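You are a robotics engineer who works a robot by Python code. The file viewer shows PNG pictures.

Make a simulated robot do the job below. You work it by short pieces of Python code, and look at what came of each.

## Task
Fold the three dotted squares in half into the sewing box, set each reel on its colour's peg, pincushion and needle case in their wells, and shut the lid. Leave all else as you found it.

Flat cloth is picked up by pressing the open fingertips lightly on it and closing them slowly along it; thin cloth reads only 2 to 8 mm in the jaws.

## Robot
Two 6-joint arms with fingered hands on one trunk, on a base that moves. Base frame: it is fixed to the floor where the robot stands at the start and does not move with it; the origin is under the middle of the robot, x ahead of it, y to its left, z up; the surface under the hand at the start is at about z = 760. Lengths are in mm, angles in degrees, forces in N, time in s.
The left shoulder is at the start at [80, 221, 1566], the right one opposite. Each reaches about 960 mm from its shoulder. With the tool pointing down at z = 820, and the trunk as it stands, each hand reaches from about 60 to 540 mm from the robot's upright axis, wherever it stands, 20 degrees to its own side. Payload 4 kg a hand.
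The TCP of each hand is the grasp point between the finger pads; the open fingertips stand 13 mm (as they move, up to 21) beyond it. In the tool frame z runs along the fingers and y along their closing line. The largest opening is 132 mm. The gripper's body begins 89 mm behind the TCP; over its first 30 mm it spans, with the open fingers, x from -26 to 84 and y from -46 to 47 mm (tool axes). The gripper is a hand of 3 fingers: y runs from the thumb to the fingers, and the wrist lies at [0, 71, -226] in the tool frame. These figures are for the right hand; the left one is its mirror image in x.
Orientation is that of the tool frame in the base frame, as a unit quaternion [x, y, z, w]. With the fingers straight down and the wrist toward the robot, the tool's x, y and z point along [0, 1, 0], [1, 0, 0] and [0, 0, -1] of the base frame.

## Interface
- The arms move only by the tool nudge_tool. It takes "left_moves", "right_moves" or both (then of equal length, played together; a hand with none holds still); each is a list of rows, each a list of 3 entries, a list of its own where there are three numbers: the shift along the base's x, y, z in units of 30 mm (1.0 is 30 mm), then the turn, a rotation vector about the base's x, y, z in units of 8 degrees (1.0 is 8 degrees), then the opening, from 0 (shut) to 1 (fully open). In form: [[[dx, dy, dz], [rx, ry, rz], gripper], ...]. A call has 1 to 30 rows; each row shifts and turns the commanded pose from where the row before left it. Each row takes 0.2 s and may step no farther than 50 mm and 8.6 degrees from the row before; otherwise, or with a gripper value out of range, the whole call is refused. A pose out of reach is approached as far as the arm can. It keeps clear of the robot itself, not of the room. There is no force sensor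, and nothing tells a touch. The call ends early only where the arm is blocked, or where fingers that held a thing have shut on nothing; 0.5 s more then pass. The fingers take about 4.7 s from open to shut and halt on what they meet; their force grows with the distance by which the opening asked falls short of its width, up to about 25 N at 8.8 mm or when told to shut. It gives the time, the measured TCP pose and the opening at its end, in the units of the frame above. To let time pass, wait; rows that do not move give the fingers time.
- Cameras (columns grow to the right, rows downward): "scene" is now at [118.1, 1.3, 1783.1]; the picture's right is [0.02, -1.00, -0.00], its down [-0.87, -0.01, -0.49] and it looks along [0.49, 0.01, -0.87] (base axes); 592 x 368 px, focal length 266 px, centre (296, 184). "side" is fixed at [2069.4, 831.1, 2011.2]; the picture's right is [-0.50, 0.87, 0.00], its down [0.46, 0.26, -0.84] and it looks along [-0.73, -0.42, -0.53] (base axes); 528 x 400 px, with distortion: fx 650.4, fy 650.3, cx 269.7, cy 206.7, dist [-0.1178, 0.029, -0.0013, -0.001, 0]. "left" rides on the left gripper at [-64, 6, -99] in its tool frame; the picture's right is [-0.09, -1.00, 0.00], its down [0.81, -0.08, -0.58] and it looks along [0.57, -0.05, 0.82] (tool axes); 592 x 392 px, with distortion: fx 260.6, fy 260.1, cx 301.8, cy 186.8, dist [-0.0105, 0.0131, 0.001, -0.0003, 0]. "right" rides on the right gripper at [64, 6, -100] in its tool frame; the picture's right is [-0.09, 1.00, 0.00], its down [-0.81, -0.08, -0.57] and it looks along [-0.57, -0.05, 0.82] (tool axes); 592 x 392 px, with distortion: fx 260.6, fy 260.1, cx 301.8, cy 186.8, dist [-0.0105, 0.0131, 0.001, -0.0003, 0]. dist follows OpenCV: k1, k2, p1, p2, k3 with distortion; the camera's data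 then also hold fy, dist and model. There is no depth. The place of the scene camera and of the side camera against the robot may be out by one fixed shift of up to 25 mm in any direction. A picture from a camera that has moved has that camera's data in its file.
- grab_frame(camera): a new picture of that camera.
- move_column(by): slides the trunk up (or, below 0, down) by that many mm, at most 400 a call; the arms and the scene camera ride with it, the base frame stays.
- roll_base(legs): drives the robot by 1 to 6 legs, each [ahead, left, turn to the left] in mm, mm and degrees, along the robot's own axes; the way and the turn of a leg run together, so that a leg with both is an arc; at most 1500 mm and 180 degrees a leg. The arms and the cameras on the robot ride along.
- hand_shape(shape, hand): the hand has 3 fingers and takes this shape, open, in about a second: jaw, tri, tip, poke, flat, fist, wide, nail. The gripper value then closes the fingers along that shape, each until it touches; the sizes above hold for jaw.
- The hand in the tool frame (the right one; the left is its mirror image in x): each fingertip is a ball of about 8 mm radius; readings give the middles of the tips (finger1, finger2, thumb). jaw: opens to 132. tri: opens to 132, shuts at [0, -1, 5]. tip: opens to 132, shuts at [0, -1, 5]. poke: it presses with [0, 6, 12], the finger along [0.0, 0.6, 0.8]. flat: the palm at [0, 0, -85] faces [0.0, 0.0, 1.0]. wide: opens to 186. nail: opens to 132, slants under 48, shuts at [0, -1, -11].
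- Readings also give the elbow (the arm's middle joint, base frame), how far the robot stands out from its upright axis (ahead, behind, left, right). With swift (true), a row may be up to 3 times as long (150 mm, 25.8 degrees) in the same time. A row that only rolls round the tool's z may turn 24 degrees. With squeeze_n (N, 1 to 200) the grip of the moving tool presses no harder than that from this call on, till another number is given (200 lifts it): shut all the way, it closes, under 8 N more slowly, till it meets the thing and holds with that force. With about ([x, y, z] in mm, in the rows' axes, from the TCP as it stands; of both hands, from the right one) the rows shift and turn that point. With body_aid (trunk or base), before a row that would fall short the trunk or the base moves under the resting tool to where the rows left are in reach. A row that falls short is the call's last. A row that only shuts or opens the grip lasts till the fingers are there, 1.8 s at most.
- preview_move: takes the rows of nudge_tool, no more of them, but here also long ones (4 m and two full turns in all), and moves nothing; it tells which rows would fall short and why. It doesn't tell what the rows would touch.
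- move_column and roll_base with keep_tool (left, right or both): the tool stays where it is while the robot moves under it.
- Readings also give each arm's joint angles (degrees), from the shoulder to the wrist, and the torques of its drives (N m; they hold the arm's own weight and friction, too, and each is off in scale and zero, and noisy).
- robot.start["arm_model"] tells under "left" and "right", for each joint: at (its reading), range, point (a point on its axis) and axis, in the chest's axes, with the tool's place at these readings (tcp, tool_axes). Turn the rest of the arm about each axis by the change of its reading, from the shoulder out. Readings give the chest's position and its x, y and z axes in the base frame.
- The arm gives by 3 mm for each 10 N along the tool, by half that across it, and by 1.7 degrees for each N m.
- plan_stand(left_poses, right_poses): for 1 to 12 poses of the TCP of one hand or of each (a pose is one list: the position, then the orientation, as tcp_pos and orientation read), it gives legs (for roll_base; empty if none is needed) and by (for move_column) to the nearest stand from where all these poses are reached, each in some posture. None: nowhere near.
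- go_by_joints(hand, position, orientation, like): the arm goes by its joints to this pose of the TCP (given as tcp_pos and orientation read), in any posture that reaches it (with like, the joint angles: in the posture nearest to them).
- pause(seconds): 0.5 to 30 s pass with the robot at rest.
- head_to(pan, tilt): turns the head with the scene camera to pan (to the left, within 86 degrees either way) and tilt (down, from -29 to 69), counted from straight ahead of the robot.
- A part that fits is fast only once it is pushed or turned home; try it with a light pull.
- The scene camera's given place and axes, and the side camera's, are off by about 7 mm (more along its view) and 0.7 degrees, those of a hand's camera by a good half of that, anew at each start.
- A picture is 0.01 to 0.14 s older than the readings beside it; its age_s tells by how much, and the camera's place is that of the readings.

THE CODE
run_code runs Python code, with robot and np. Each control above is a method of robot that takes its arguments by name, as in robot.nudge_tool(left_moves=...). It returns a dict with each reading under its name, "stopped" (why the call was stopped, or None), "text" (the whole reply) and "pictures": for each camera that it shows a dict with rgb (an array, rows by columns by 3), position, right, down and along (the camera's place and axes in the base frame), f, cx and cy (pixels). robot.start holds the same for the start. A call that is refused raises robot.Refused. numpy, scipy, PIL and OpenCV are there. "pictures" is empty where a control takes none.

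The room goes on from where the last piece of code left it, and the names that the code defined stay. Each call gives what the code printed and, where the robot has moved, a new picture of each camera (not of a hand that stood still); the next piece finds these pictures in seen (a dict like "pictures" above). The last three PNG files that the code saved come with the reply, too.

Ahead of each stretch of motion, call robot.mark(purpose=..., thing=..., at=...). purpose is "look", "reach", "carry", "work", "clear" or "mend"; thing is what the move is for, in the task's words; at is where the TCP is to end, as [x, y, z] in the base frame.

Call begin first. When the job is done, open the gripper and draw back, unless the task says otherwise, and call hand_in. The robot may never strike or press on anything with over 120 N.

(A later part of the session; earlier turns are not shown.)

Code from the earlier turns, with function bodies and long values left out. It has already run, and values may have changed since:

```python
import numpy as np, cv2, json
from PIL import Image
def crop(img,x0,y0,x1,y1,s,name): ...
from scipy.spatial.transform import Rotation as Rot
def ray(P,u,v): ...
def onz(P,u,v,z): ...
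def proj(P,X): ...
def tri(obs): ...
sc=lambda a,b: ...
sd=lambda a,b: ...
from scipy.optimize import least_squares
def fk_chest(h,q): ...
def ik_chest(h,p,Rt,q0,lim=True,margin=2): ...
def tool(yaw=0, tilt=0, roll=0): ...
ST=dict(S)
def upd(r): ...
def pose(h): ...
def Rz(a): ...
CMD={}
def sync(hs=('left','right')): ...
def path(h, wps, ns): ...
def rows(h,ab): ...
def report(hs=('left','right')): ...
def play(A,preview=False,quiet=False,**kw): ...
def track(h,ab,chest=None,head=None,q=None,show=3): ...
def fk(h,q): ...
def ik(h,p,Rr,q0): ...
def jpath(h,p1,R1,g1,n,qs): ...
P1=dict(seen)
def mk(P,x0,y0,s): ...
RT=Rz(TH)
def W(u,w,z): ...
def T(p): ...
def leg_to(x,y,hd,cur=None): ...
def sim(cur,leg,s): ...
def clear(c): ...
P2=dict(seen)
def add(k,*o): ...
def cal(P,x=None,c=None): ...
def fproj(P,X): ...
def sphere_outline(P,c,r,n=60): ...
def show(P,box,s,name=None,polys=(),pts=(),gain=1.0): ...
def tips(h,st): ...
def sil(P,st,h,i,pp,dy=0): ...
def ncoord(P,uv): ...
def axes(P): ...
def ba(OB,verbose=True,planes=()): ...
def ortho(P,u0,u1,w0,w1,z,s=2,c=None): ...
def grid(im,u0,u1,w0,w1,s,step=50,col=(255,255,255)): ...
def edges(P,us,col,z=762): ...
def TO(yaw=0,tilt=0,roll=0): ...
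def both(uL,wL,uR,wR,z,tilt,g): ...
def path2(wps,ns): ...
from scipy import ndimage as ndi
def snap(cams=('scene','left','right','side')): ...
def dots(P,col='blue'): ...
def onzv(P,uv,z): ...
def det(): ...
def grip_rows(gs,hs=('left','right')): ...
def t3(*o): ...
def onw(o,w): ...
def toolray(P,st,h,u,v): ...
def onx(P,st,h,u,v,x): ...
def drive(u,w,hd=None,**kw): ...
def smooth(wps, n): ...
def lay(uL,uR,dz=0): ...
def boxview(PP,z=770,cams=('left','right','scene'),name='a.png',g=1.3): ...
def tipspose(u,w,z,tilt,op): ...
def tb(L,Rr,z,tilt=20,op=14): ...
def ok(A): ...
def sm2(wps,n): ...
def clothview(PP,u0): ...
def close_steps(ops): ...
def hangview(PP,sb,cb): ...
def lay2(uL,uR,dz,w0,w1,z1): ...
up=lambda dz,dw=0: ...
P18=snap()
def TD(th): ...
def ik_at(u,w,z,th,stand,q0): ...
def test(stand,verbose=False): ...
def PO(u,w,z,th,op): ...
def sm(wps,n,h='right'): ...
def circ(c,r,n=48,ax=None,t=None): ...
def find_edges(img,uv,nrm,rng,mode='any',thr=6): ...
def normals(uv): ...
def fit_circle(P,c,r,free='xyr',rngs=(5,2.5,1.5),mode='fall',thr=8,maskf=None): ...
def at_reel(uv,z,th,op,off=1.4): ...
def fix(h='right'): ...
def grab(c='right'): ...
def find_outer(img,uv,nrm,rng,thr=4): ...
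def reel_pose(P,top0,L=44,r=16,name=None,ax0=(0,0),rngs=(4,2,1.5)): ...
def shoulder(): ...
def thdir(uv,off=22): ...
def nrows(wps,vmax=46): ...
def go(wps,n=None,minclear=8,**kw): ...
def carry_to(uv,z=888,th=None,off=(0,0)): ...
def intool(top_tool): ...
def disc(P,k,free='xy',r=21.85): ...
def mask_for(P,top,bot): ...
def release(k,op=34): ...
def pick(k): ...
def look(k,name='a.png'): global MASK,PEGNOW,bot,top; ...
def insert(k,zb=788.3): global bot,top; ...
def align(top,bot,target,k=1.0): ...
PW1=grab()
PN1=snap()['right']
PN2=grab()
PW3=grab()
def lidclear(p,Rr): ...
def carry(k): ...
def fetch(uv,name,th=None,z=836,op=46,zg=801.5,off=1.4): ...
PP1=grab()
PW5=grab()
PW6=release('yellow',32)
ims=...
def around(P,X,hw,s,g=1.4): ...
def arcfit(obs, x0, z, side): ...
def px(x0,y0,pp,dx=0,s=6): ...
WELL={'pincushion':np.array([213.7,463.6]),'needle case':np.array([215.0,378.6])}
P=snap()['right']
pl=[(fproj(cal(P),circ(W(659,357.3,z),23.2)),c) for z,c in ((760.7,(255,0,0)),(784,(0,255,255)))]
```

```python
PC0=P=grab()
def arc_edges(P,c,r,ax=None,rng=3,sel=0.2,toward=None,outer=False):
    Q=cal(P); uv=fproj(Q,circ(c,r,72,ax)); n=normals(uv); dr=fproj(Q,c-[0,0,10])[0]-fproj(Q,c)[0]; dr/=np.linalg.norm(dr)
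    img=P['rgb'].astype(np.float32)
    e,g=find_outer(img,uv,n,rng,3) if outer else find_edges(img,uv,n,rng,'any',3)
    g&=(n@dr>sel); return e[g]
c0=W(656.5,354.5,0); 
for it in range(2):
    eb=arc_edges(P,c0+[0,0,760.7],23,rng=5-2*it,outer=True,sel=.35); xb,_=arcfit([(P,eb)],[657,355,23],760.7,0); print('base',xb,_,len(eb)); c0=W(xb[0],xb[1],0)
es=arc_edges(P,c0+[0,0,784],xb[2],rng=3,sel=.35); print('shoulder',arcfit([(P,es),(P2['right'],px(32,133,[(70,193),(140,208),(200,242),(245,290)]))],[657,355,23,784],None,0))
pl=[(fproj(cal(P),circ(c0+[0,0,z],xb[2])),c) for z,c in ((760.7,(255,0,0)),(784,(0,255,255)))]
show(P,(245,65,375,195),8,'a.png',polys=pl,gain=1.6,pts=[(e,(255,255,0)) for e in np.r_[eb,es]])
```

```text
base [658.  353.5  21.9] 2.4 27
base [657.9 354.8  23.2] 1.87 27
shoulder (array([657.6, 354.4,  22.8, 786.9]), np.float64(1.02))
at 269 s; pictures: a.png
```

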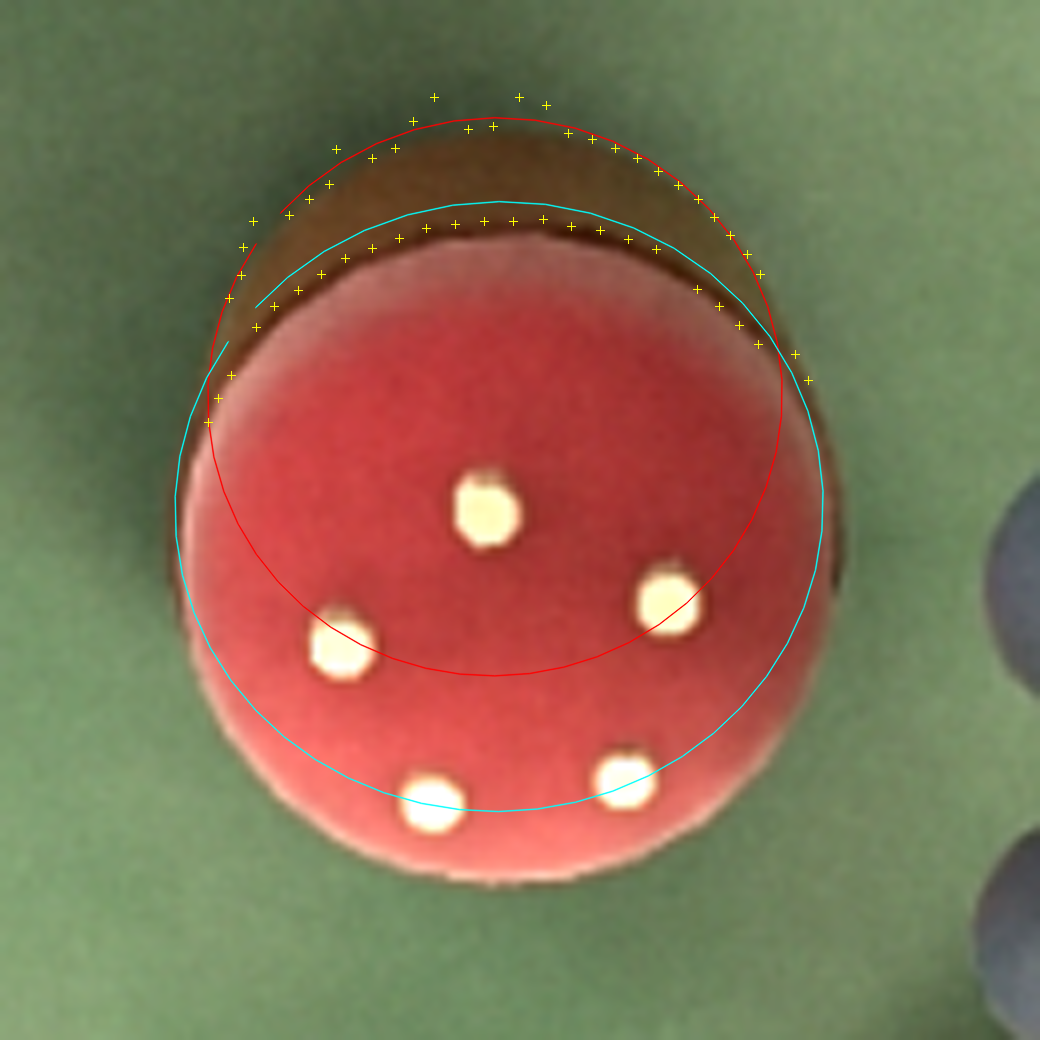

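```python
def pins(P,init):
    im=P['rgb'].astype(float)[...,1]; out=[]
    for u,v in init:
        for _ in range(3):
            x0,y0=int(round(u))-7,int(round(v))-7; w=im[y0:y0+15,x0:x0+15]; yy,xx=np.mgrid[0:15,0:15]
            m=np.clip(w-(w.max()+np.median(w))/2,0,15)*((xx+x0-u)**2+(yy+y0-v)**2<49); y,x=ndi.center_of_mass(m); u,v=x0+x,y0+y
        out.append((u,v))
    return np.array(out)
pa=pins(PP1,px(348,165,[(1206,326),(1310,354),(1127,394),(1181,457),(1290,434)],1080)); pb=pins(PC0,px(245,65,[(487,514),(668,603),(342,648),(432,804),(625,781)],0,8))
X=[tri([(cal(PP1),*a),(cal(PC0),*b)]) for a,b in zip(pa,pb)]; print([(T(x),e) for x,e in X]); PINS=np.array([x for x,e in X]); cp=T(PINS.mean(0)); print(cp,np.linalg.norm(T(PINS)[:,:2]-cp[:2],axis=1))
pl=[(fproj(cal(P),circ(W(cp[0],cp[1],z),23)),c) for z,c in ((760.7,(255,0,0)),(786.7,(0,255,255)))]
show(P,(245,65,375,195),8,'a.png',polys=pl,gain=1.6)
```

```text
[(array([665.5, 348.4, 804.1]), [0.1, 0.1]), (array([652.8, 345.1, 803.8]), [0.1, 0.1]), (array([666.1, 361.5, 803.9]), [0.1, 0.1]), (array([653.8, 366.2, 803.8]), [0.1, 0.1]), (array([645.6, 356.1, 803.8]), [0.1, 0.1])]
[656.8 355.5 803.9] [11.3 11.1 11.1 11.2 11.2]
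at 269 s; pictures: a.png
```

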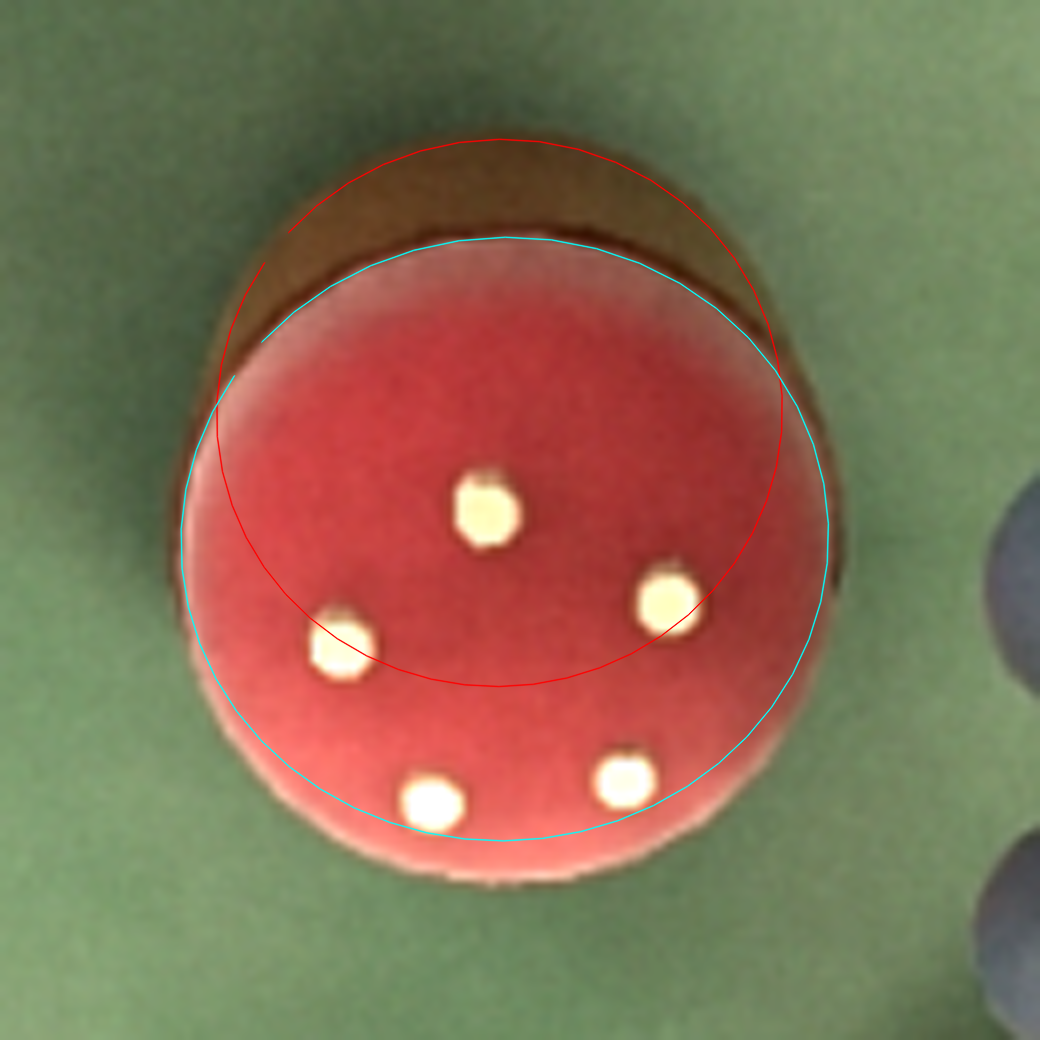

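```python
B0=W(cp[0],cp[1],760.7); PINL=PINS-B0
def pin_pose(P,b0,R0,name=None,r=24.0):
    Q=cal(P); uv=pins(P,fproj(Q,b0+PINL@R0.T)); uv=pins(P,uv); x=np.r_[b0,0,0,0]; img=P['rgb'].astype(np.float32)
    def md(x):
        Rr=Rot.from_rotvec(np.radians(x[3:])).as_matrix()@R0; return Rr,x[:3]+PINL@Rr.T,circ(x[:3],r,72,Rr[:,2]),circ(x[:3]+26*Rr[:,2],23.05,72,Rr[:,2])
    x=least_squares(lambda x:np.r_[(fproj(Q,md(x)[1])-uv).ravel(),x[3:5]*.1],x).x
    chroma=np.stack([img[...,0]-img[...,1]]*3,2)*.6+img*.4
    for rng in (3,1.75):
        _,pp,cb,cs=md(x); ub,us=fproj(Q,cb),fproj(Q,cs); nb,ns=normals(ub),normals(us); dr=ub.mean(0)-us.mean(0); dr/=np.linalg.norm(dr)
        eb,gb=find_edges(chroma,ub,nb,rng,'any',2); gb&=nb@dr>.45
        es,gs=find_edges(img,us,ns,rng,'fall',2); gs&=ns@dr>.45
        def f(x):
            _,pp,cb,cs=md(x); return np.r_[2*(fproj(Q,pp)-uv).ravel(),((fproj(Q,cb)-eb)*nb).sum(1)[gb],((fproj(Q,cs)-es)*ns).sum(1)[gs]]
        rr=least_squares(f,x,loss='cauchy',f_scale=.4); x=rr.x
    Rr,pp,cb,cs=md(x); p,Rt=pose('right')
    print('cushion bottom',T(x[:3]),'in tool',(x[:3]-p)@Rt,'tilt',np.degrees(Rr[:,2]@RT)[:2],'n',gb.sum(),gs.sum(),'med',np.median(np.abs(rr.fun)).round(2))
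    PL=[(fproj(Q,cb),(255,0,0)),(fproj(Q,cs),(0,255,255))]
    if name: show(P,(215,30,395,240),5,name,polys=PL,gain=1.4,pts=[(e,(255,255,0)) for e in np.r_[eb[gb],es[gs],uv]])
    return x[:3],Rr,PL
b,Rp,_=pin_pose(PC0,B0,np.eye(3))
p,Rr=pose('right'); tgt=np.r_[B0[:2],786.5]-1.3*Rr[:,1]; c=CMD['right'][0]+(tgt-p)
r=play({'right':path('right',[(c+[0,0,18],None,None),(c,None,None),(c,None,0)],[2,2,1])},squeeze_n=10)
P=grab(); b,Rp,_=pin_pose(P,B0,np.eye(3),'a.png')
p,Rr=pose('right'); bt=(b-p)@Rr; Rpt=Rr.T@Rp
```

```text
cushion bottom [656.6 356.  761.1] in tool [-0.6  4.2 65.9] tilt [ 0.4 -1.1] n 23 24 med 0.18
right tcp [1148.1 -171.   786.2] err [-0.5 -0.2  0.7] rot [0.2 0.1 0.4] open 41.0 q [  59.2   12.     0.   105.3  -15.7  -80.2 -157.7]
cushion bottom [656.1 355.8 761.3] in tool [-0.4  0.8 24.9] tilt [ 0.4 -1.4] n 24 24 med 0.21
at 272 s; pictures: scene, right, side, a.png
```

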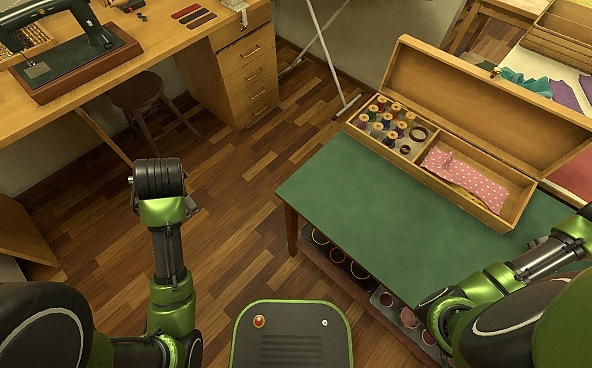

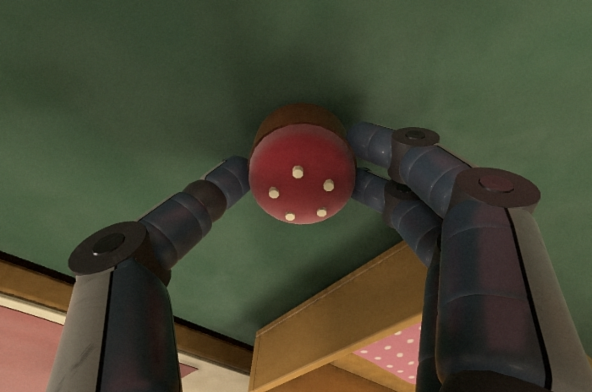

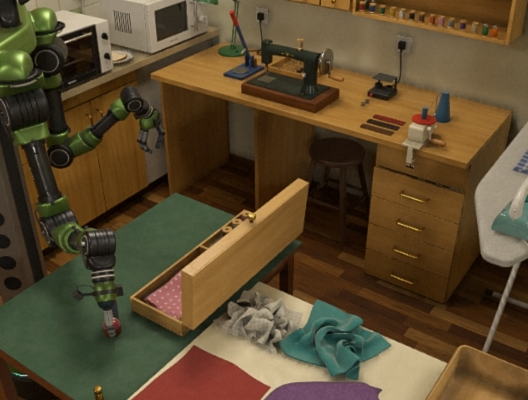

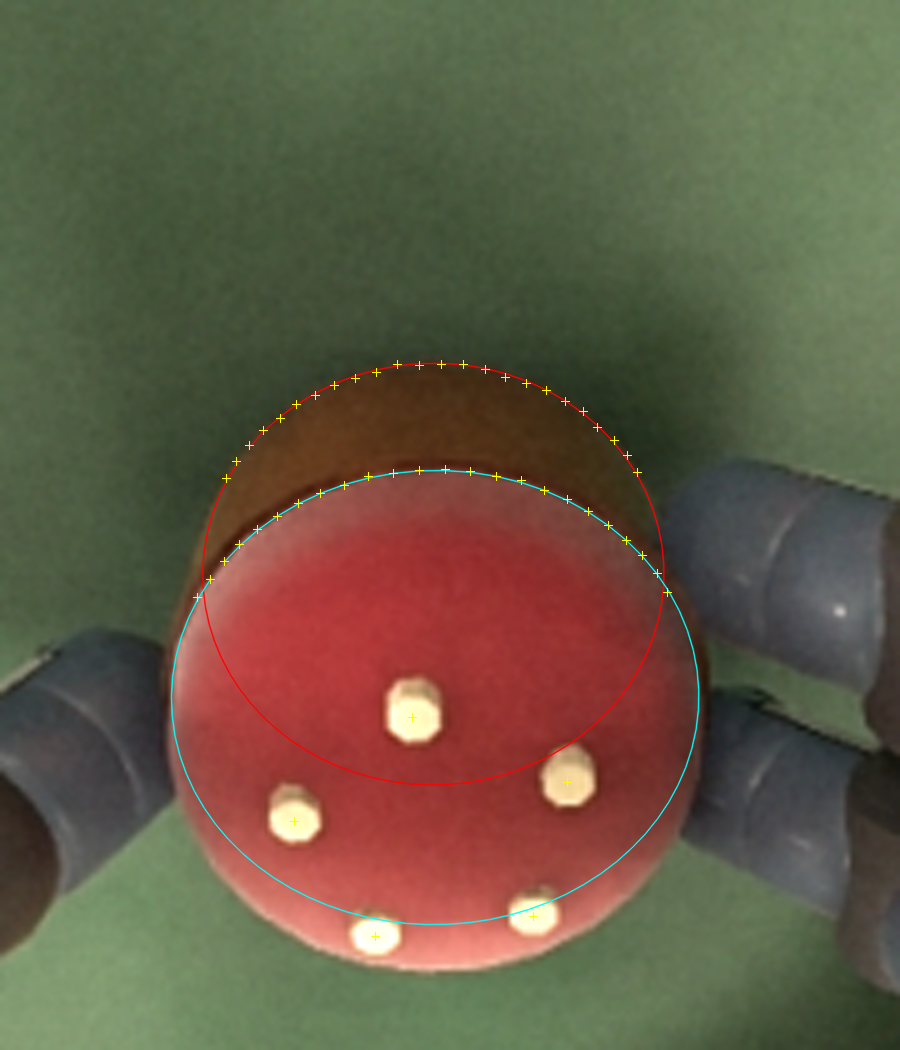

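```python
uv=WELL['pincushion']; robot.mark(purpose='carry',thing='pincushion',at=W(*uv,815).tolist())
p=T(CMD['right'][0]); R0=CMD['right'][1]; th=-6
wps=[(W(p[0],p[1],p[2]+25),R0,0),(W(p[0]-8,p[1]+2,850),R0,0),PO(580,372,870,thdir((580,372),25),0),PO(380,420,874,thdir((380,420),25),0),PO(uv[0]+35,uv[1]-12,868,th-3,0),at_reel(uv+[1,-.5],852,th,0,1.0),at_reel(uv+[.5,0],836,th,0,1.0)]
r=go(wps,n=nrows(wps)+2,minclear=4)
def cushion_now(name=None):
    p,Rr=pose('right'); P=grab(); b,Rp,PL=pin_pose(P,p+Rr@bt,Rr@Rpt); return P,b,Rp,PL
P,b,Rp,PL=cushion_now(); Q=cal(P)
hull=cv2.convexHull(np.vstack([fproj(Q,circ(b,25.5)),fproj(Q,circ(b+[0,0,30],25.5))]).astype(np.float32))
MASK=lambda uv:np.array([cv2.pointPolygonTest(hull,(float(a),float(b)),False)<0 for a,b in uv])
for k,rr_ in (('pincushion',29.45),('pincushion',25.45),('needle case',15.5),('needle case',11.4)):
    x,n,e,ni=fit_circle(P,W(*WELL[k],801),rr_,'xy',(2,1.5),'any',4,MASK); print(k,rr_,T(x[:3]),n,e,ni); PL.append((fproj(Q,circ(x[:3],rr_)),(0,255,0)))
show(P,(215,30,395,240),5,'a.png',polys=PL,gain=1.4)
```

```text
rows 17 lid 19
right tcp [717.8 -18.7 836.5] err [-0.6  0.3  0.5] rot [0.5 0.1 0.1] open 41.0 q [  13.6   35.     0.    78.3  -21.7  -78.9 -148.2]
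cushion bottom [213.1 464.4 811.8] in tool [-0.5  0.7 24.7] tilt [ 1.  -1.2] n 24 24 med 0.18
pincushion 29.45 [213.5 463.5 801. ] 25 0.2 22
pincushion 25.45 [213.4 463.5 801. ] 19 0.09 18
needle case 15.5 [214.9 378.5 801. ] 48 0.08 48
needle case 11.4 [214.9 378.5 801. ] 48 0.14 48
at 276 s; pictures: scene, right, side, a.png
```

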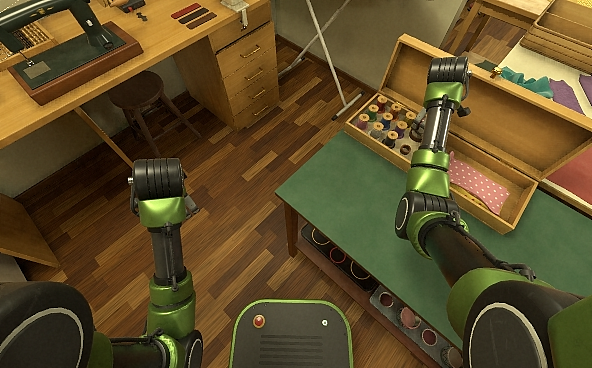

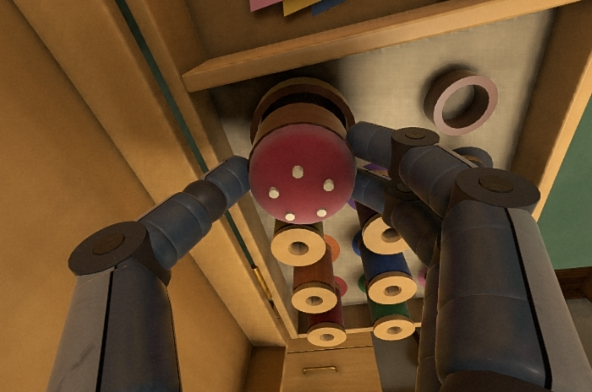

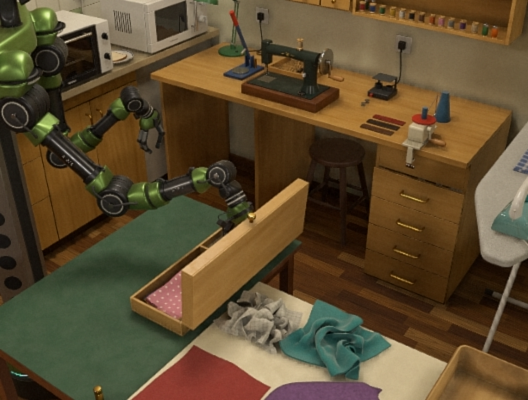

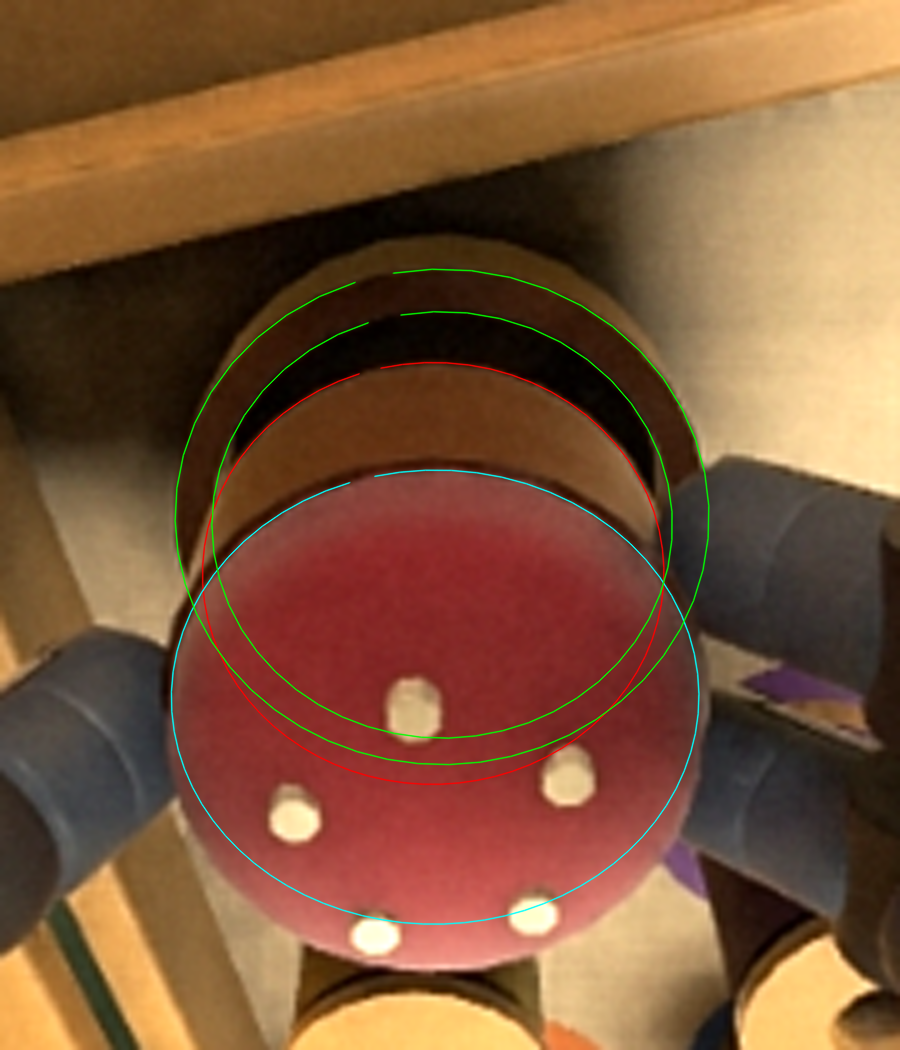

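```python
p,Rr=pose('right'); d=RT@np.array([213.5-213.6,463.5-464.3,0]); e=p-CMD['right'][0]
c=p+d-np.array([.7*e[0],.7*e[1],e[2]])
r=play({'right':path('right',[(c-[0,0,6.5],None,0),(c-[0,0,13],None,0),(c-[0,0,21.5],None,0)],[2,2,2])})
P,b,Rp,PL=cushion_now(); print(ST['right_joint torques'])
show(P,(215,30,395,240),5,'a.png',polys=PL,gain=1.4)
```

```text
right tcp [717.  -19.2 815.5] err [-1.   0.5  1. ] rot [0.5 0.1 0.1] open 41.0 q [  13.5   34.     0.    76.4  -22.   -76.2 -147. ]
cushion bottom [212.  464.1 790.9] in tool [-0.9  0.5 24.6] tilt [ 1.9 -1.6] n 22 24 med 0.28
[1.22, 16.09, 1.07, 8.08, -0.27, 0.21, -0.05]
at 277 s; pictures: scene, right, side, a.png
```

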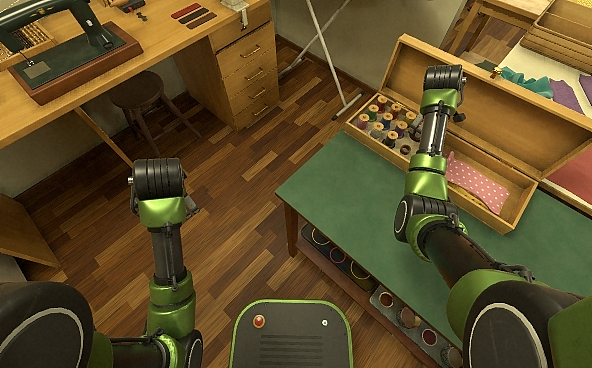

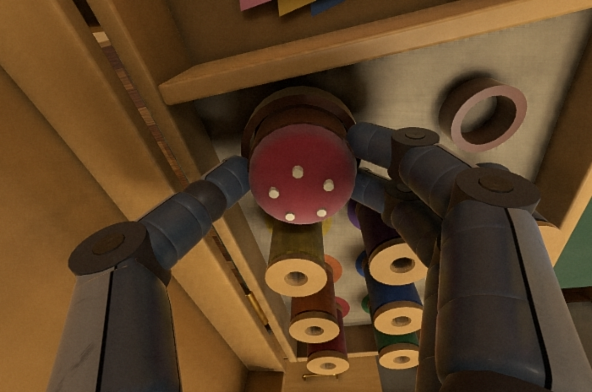

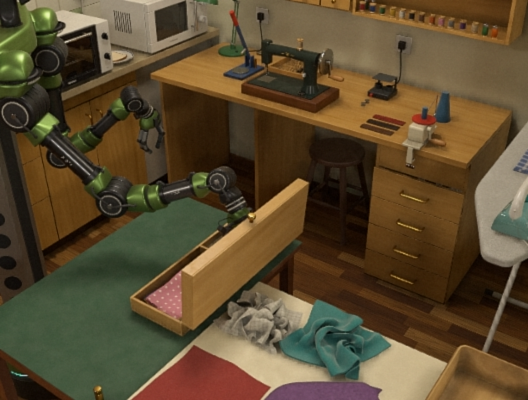

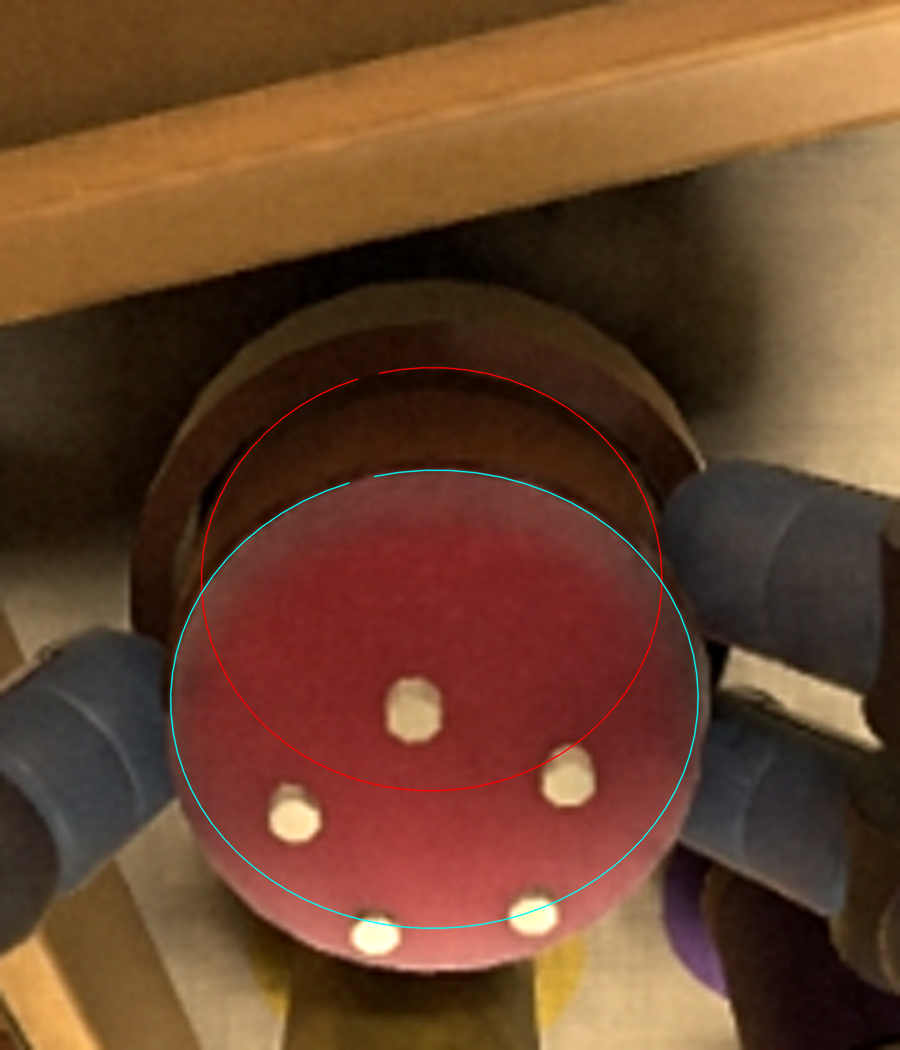

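```python
robot.mark(purpose='clear',thing='pincushion',at=(CMD['right'][0]+[0,0,45]).tolist())
r=play(grip_rows([49/132],['right']),quiet=True)
P=grab(); b2,Rp2,PL=pin_pose(P,b-[0,0,3.5],Rp)
assert b2[2]<789
NC=np.array([848.1,510.3])
r=fetch(NC,'needle case',z=838,op=34,zg=807,off=2.45)
P=PN3=grab(); Q=cal(P)
pl=[(fproj(Q,circ(W(*NC,z),rr_)),c) for z,rr_,c in ((760.7,9.2,(255,0,0)),(796.6,9.2,(0,255,0)),(811,7.4,(0,255,255)))]
show(P,(255,70,355,190),8,'a.png',polys=pl,gain=1.6)
```

```text
cushion bottom [211.3 464.8 789.3] in tool [-1.9 -0.1 26.5] tilt [ 3.8 -2.6] n 23 24 med 0.2
Traceback (most recent call last):
  File "code97", line 5, in <module>
    assert b2[2]<789
           ^^^^^^^^^
AssertionError
at 278 s; pictures: scene, right, side
```

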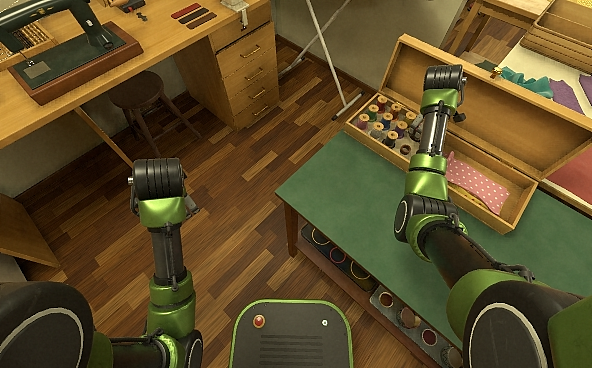

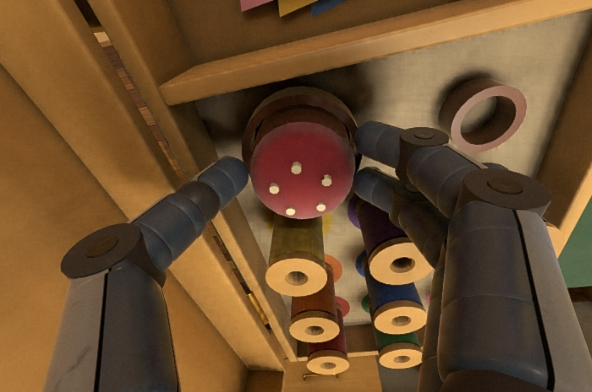

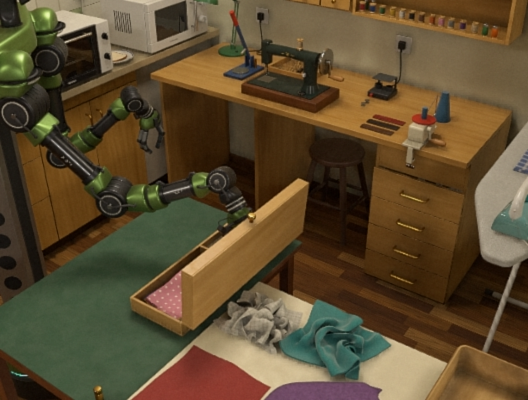

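```python
def pins_only(P,b0,R0):
    Q=cal(P); uv=pins(P,fproj(Q,b0+PINL@R0.T)); uv=pins(P,uv); y0=Rot.from_matrix(R0).as_rotvec()[2]
    rr=least_squares(lambda x:(fproj(Q,x[:3]+PINL@Rz(x[3]).T)-uv).ravel(),np.r_[b0,np.degrees(y0)]); return T(rr.x[:3]),np.abs(rr.fun).max().round(2)
print(pins_only(P,b2,Rp2),pins_only(PC0,B0,np.eye(3)))
Q=cal(P); c_=W(213.5,463.9,786.7)
show(P,(215,60,395,240),6,'a.png',gain=1.5,polys=[(fproj(Q,circ(c_+[0,0,26],23.05)),(0,255,255)),(fproj(Q,circ(W(213.5,463.5,801),25.45)),(0,255,0))])
```

```text
(array([212.6, 463.5, 786.6]), np.float64(0.49)) (array([656.7, 355.4, 760.7]), np.float64(0.06))
at 278 s; pictures: a.png
```

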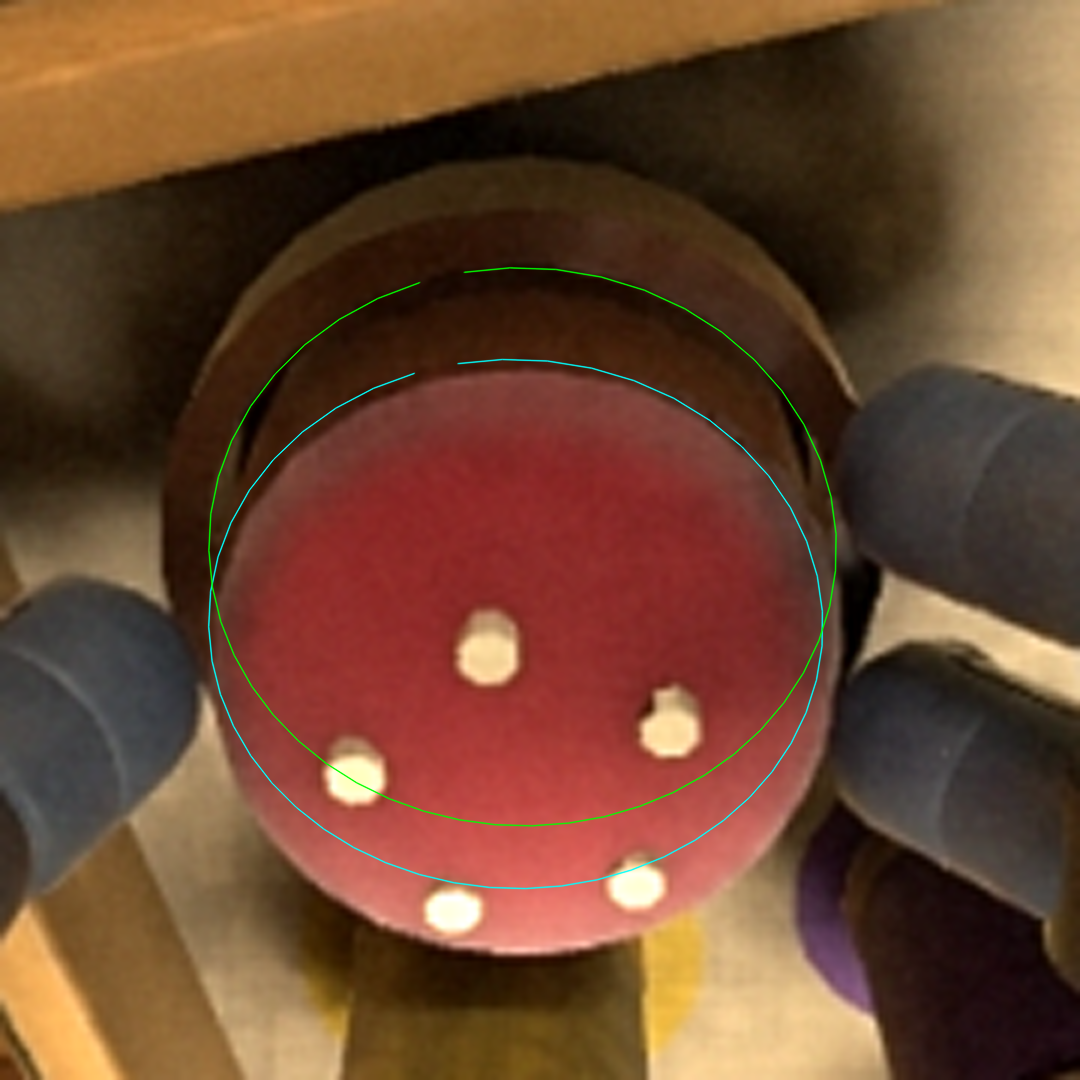

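```python
NC=np.array([848.1,510.3])
r=fetch(NC,'needle case',z=838,op=34,zg=807,off=2.45)
P=PN3=grab(); Q=cal(P)
pl=[(fproj(Q,circ(W(*NC,z),rr_)),c) for z,rr_,c in ((760.7,9.2,(255,0,0)),(796.6,9.2,(0,255,0)),(811,7.4,(0,255,255)))]
show(P,(255,70,355,190),8,'a.png',polys=pl,gain=1.6)
```

```text
rows 22 lid 19
right tcp [1356.1  -34.1  839.3] err [0.4 1.1 1.3] rot [-0.1 -0.2  0.6] open 32.9 q [  70.2   51.7    0.    48.3  -16.8  -63.1 -154. ]
at 283 s; pictures: scene, right, side, a.png
```

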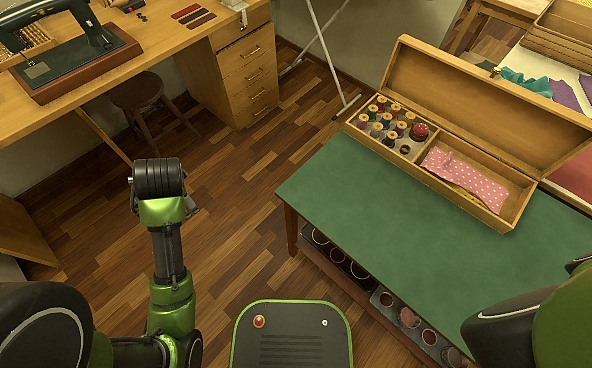

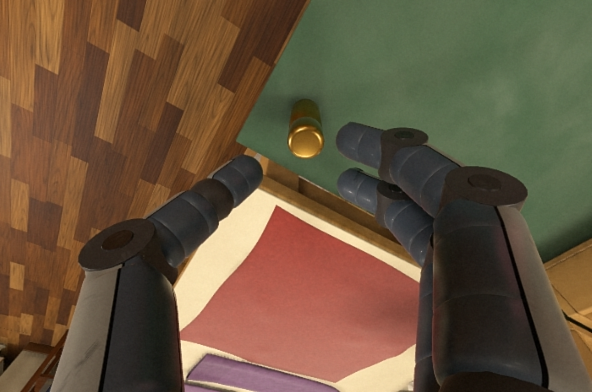

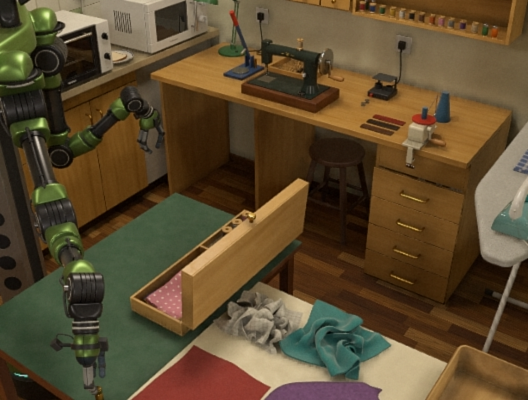

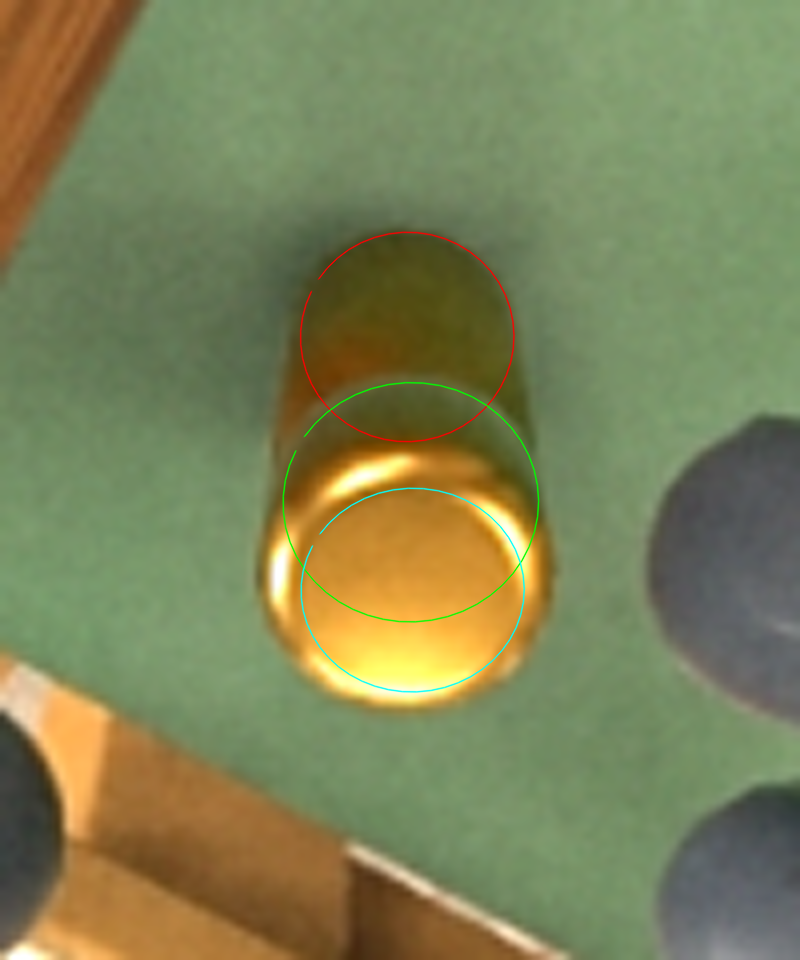

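```python
PROF=[(0,9.3),(36,9.35),(36.2,9.7),(48,9.7),(49.5,9.0),(50.3,7.6)]
def needle_pose(P,b0,ax0=np.array([0,0,1.]),name=None,L=50.3,fingers=True):
    Q=cal(P); img=P['rgb'].astype(np.float32); ch=np.stack([img[...,2],(img[...,2]-img[...,0])*.6,img[...,1]*.4],2).astype(np.float32)
    x=np.r_[b0,ax0[:2]/ax0[2]]; p,Rt=pose('right')
    def pts3(x):
        ax=np.array([x[3],x[4],1.]); ax/=np.linalg.norm(ax)
        return np.vstack([circ(x[:3]+h*ax,r,48,ax) for h,r in PROF]+[circ(x[:3]+h*ax,9.3,48,ax) for h in (6,12,18,24,30)]),ax
    for rng in (4,2.5,1.5):
        uv=fproj(Q,pts3(x)[0]); hull=cv2.convexHull(uv.astype(np.float32))
        dist=np.array([cv2.pointPolygonTest(hull,(float(a),float(b)),True) for a,b in uv]); idx=np.where(dist<0.3)[0]
        H=hull[:,0]; E=np.roll(H,-1,0)-H; N=np.c_[E[:,1],-E[:,0]]; N/=np.linalg.norm(N,axis=1,keepdims=True); N*=np.sign(((H-H.mean(0))*N).sum(1))[:,None]
        n=N[np.argmax(((uv[idx,None]-H[None])*N[None]).sum(2),1)]
        e,g=find_edges(ch,uv[idx],n,rng,'any',2)
        f=lambda x:np.r_[((fproj(Q,pts3(x)[0])[idx]-e)*n).sum(1)[g],(((x[:3]-b0))[2])*.6]
        rr=least_squares(f,x,loss='cauchy',f_scale=.3,x_scale=[1,1,1,.02,.02]); x=rr.x
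    ax=pts3(x)[1]; b=x[:3]; t=b+L*ax
    print('needle bottom',T(b),'top',T(t),'in tool',(b-p)@Rt,(t-p)@Rt,'tilt',np.degrees(ax@RT)[:2],g.sum(),np.median(np.abs(rr.fun)).round(2))
    H=cv2.convexHull(fproj(Q,pts3(x)[0]).astype(np.float32))[:,0]; PL=[(np.r_[H,H[:1]],(255,0,0))]
    if name: show(P,(245,75,365,215),7,name,polys=PL,gain=1.5,pts=[(q,(255,255,0)) for q in e[g]])
    return t,b,PL
t,b,_=needle_pose(PN3,W(*NC,760.7))
p,Rr=pose('right'); tgt=np.r_[((t*3+b)/4)[:2],806]-2.2*Rr[:,1]; e=p-CMD['right'][0]; c=tgt-np.array([.6*e[0],.6*e[1],e[2]])
r=play({'right':path('right',[(c+[0,0,14],None,None),(c,None,None)],[2,2])})
t,b,_=needle_pose(grab(),b)
r=play(grip_rows([0],['right']),squeeze_n=6); print(ST['right_fingertips'])
t,b,_=needle_pose(grab(),b,name='a.png')
```

```text
needle bottom [849.  509.6 764.1] top [849.9 508.5 814.4] in tool [ 1.5  3.2 75.2] [ 3.1  3.1 24.9] tilt [ 1.1 -1.3] 81 0.18
right tcp [1355.8  -36.8  806. ] err [-0.8  0.8  1.3] rot [-0.  -0.3  0.6] open 32.9 q [  70.3   50.8    0.    44.3  -17.5  -58.5 -152.6]
needle bottom [848.9 509.8 763.3] top [849.6 508.4 813.5] in tool [-0.7  1.5 42.7] [ 1.   1.6 -7.5] tilt [ 0.8 -1.7] 74 0.27
right tcp [1356.3  -36.8  805.7] err [-0.3  0.8  1. ] rot [-0.  -0.3  0.6] open 10.6 q [  70.3   50.9    0.    44.1  -17.5  -58.4 -152.5]
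[[12.7, 10.6, 5.3], [-12.1, 14.8, 6.2], [-0.4, -16.3, 3.9]]
needle bottom [850.3 510.9 760.2] top [848.9 511.2 810.5] in tool [-1.   0.2 45.5] [-1.9  0.9 -4.8] tilt [-1.6  0.3] 67 0.23
at 287 s; pictures: scene, right, side, a.png
```

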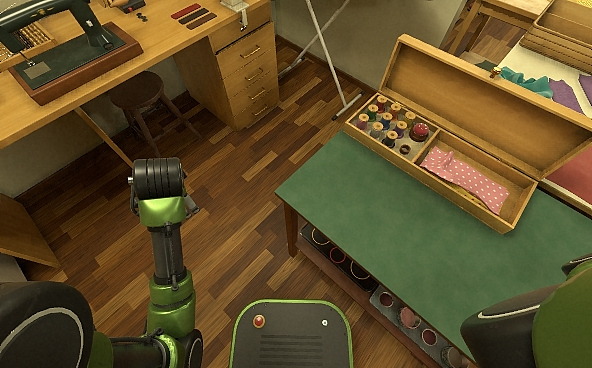

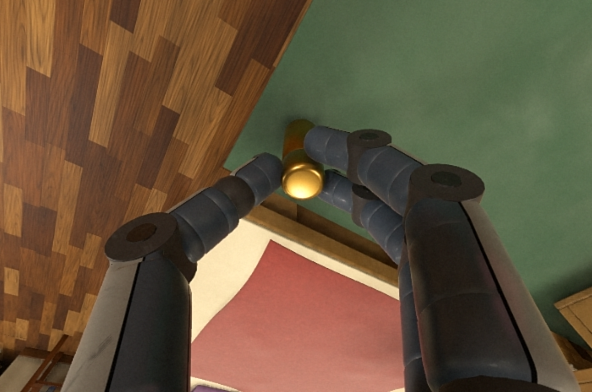

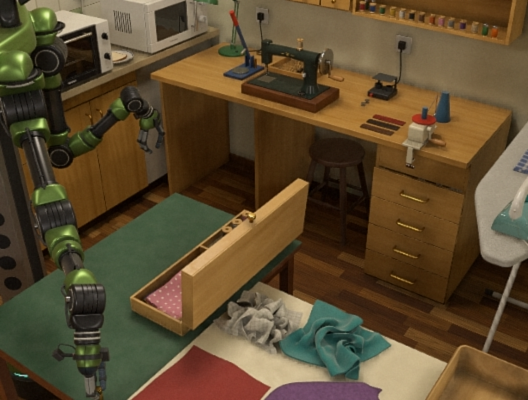

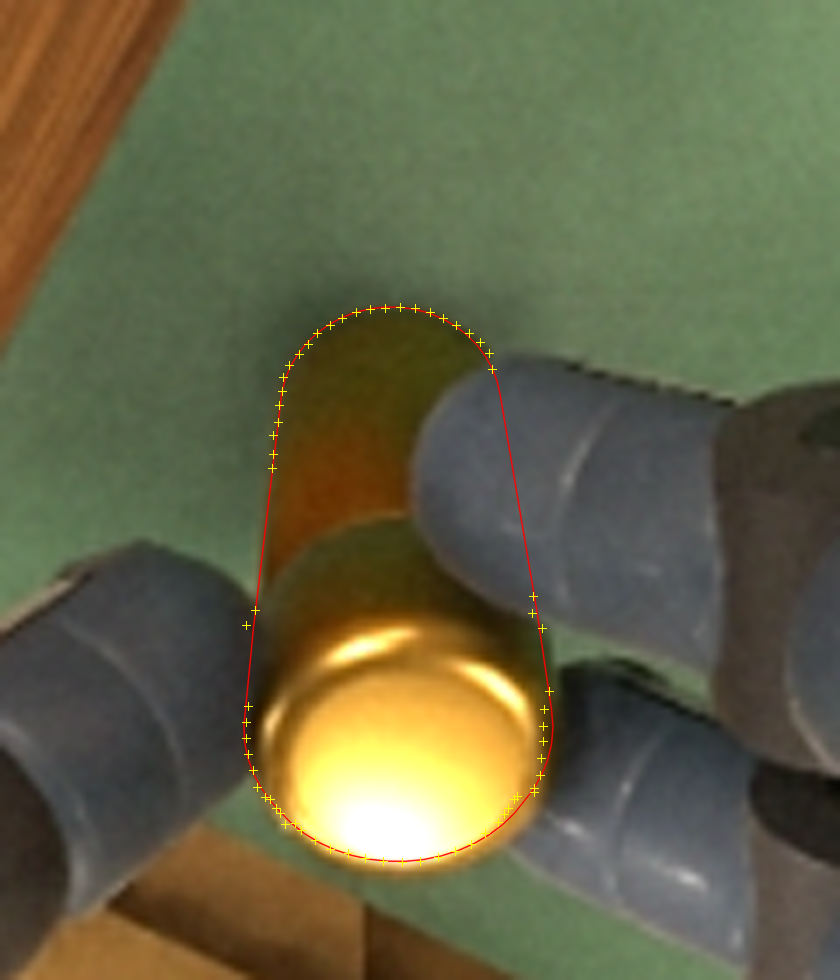

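```python
uv=WELL['needle case']=np.array([214.9,378.5]); robot.mark(purpose='carry',thing='needle case',at=W(*uv,833).tolist())
p=T(CMD['right'][0]); R0=CMD['right'][1]; th=thdir(uv)
wps=[(W(p[0],p[1],p[2]+22),R0,0),(W(p[0]-10,p[1]-6,860),R0,0),PO(620,425,884,thdir((620,425),25),0),PO(380,390,888,thdir((380,390),25),0),PO(uv[0]+40,uv[1]-2,884,th-3,0),at_reel(uv+[1.5,0],870,th,0,.5),at_reel(uv+[1.2,0],853,th,0,.5)]
r=go(wps,n=nrows(wps)+1)
def needle_now(name=None):
    p,Rr=pose('right'); P=grab(); t,b,PL=needle_pose(P,p+Rr@[-.8,.3,45],name=name); return P,t,b,PL
P,t,b,PL=needle_now(); Q=cal(P)
hull=PL[0][0][:-1].astype(np.float32)
MASK=lambda uv:np.array([cv2.pointPolygonTest(hull,(float(a),float(b)),True)<-1.5 for a,b in uv])
for rr_ in (15.5,11.4):
    x,n,e,ni=fit_circle(P,W(*uv,801),rr_,'xy',(2,1.5),'any',4,MASK); print(rr_,T(x[:3]),n,e,ni); PL.append((fproj(Q,circ(x[:3],rr_)),(0,255,0)))
show(P,(245,75,365,215),7,'a.png',polys=PL,gain=1.3); print(ST['right_fingertips'])
```

```text
rows 21 lid 61
right tcp [ 711.1 -104.2  854.7] err [-0.5  0.1  1.7] rot [ 0.3 -0.1  0.3] open 9.0 q [  10.7   24.1    0.    99.9  -15.5  -86.3 -160. ]
needle bottom [212.6 379.3 807.6] top [211.4 377.9 857.9] in tool [-3.  -0.3 47.1] [-4.2  0.7 -3.2] tilt [-1.3 -1.6] 65 0.17
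15.5 [215.  378.5 801. ] 23 0.09 22
11.4 [215.  378.5 801. ] 25 0.13 23
[[11.7, 9.5, 5.8], [-12.3, 13.0, 6.3], [-0.7, -15.4, 4.3]]
at 292 s; pictures: scene, right, side, a.png
```

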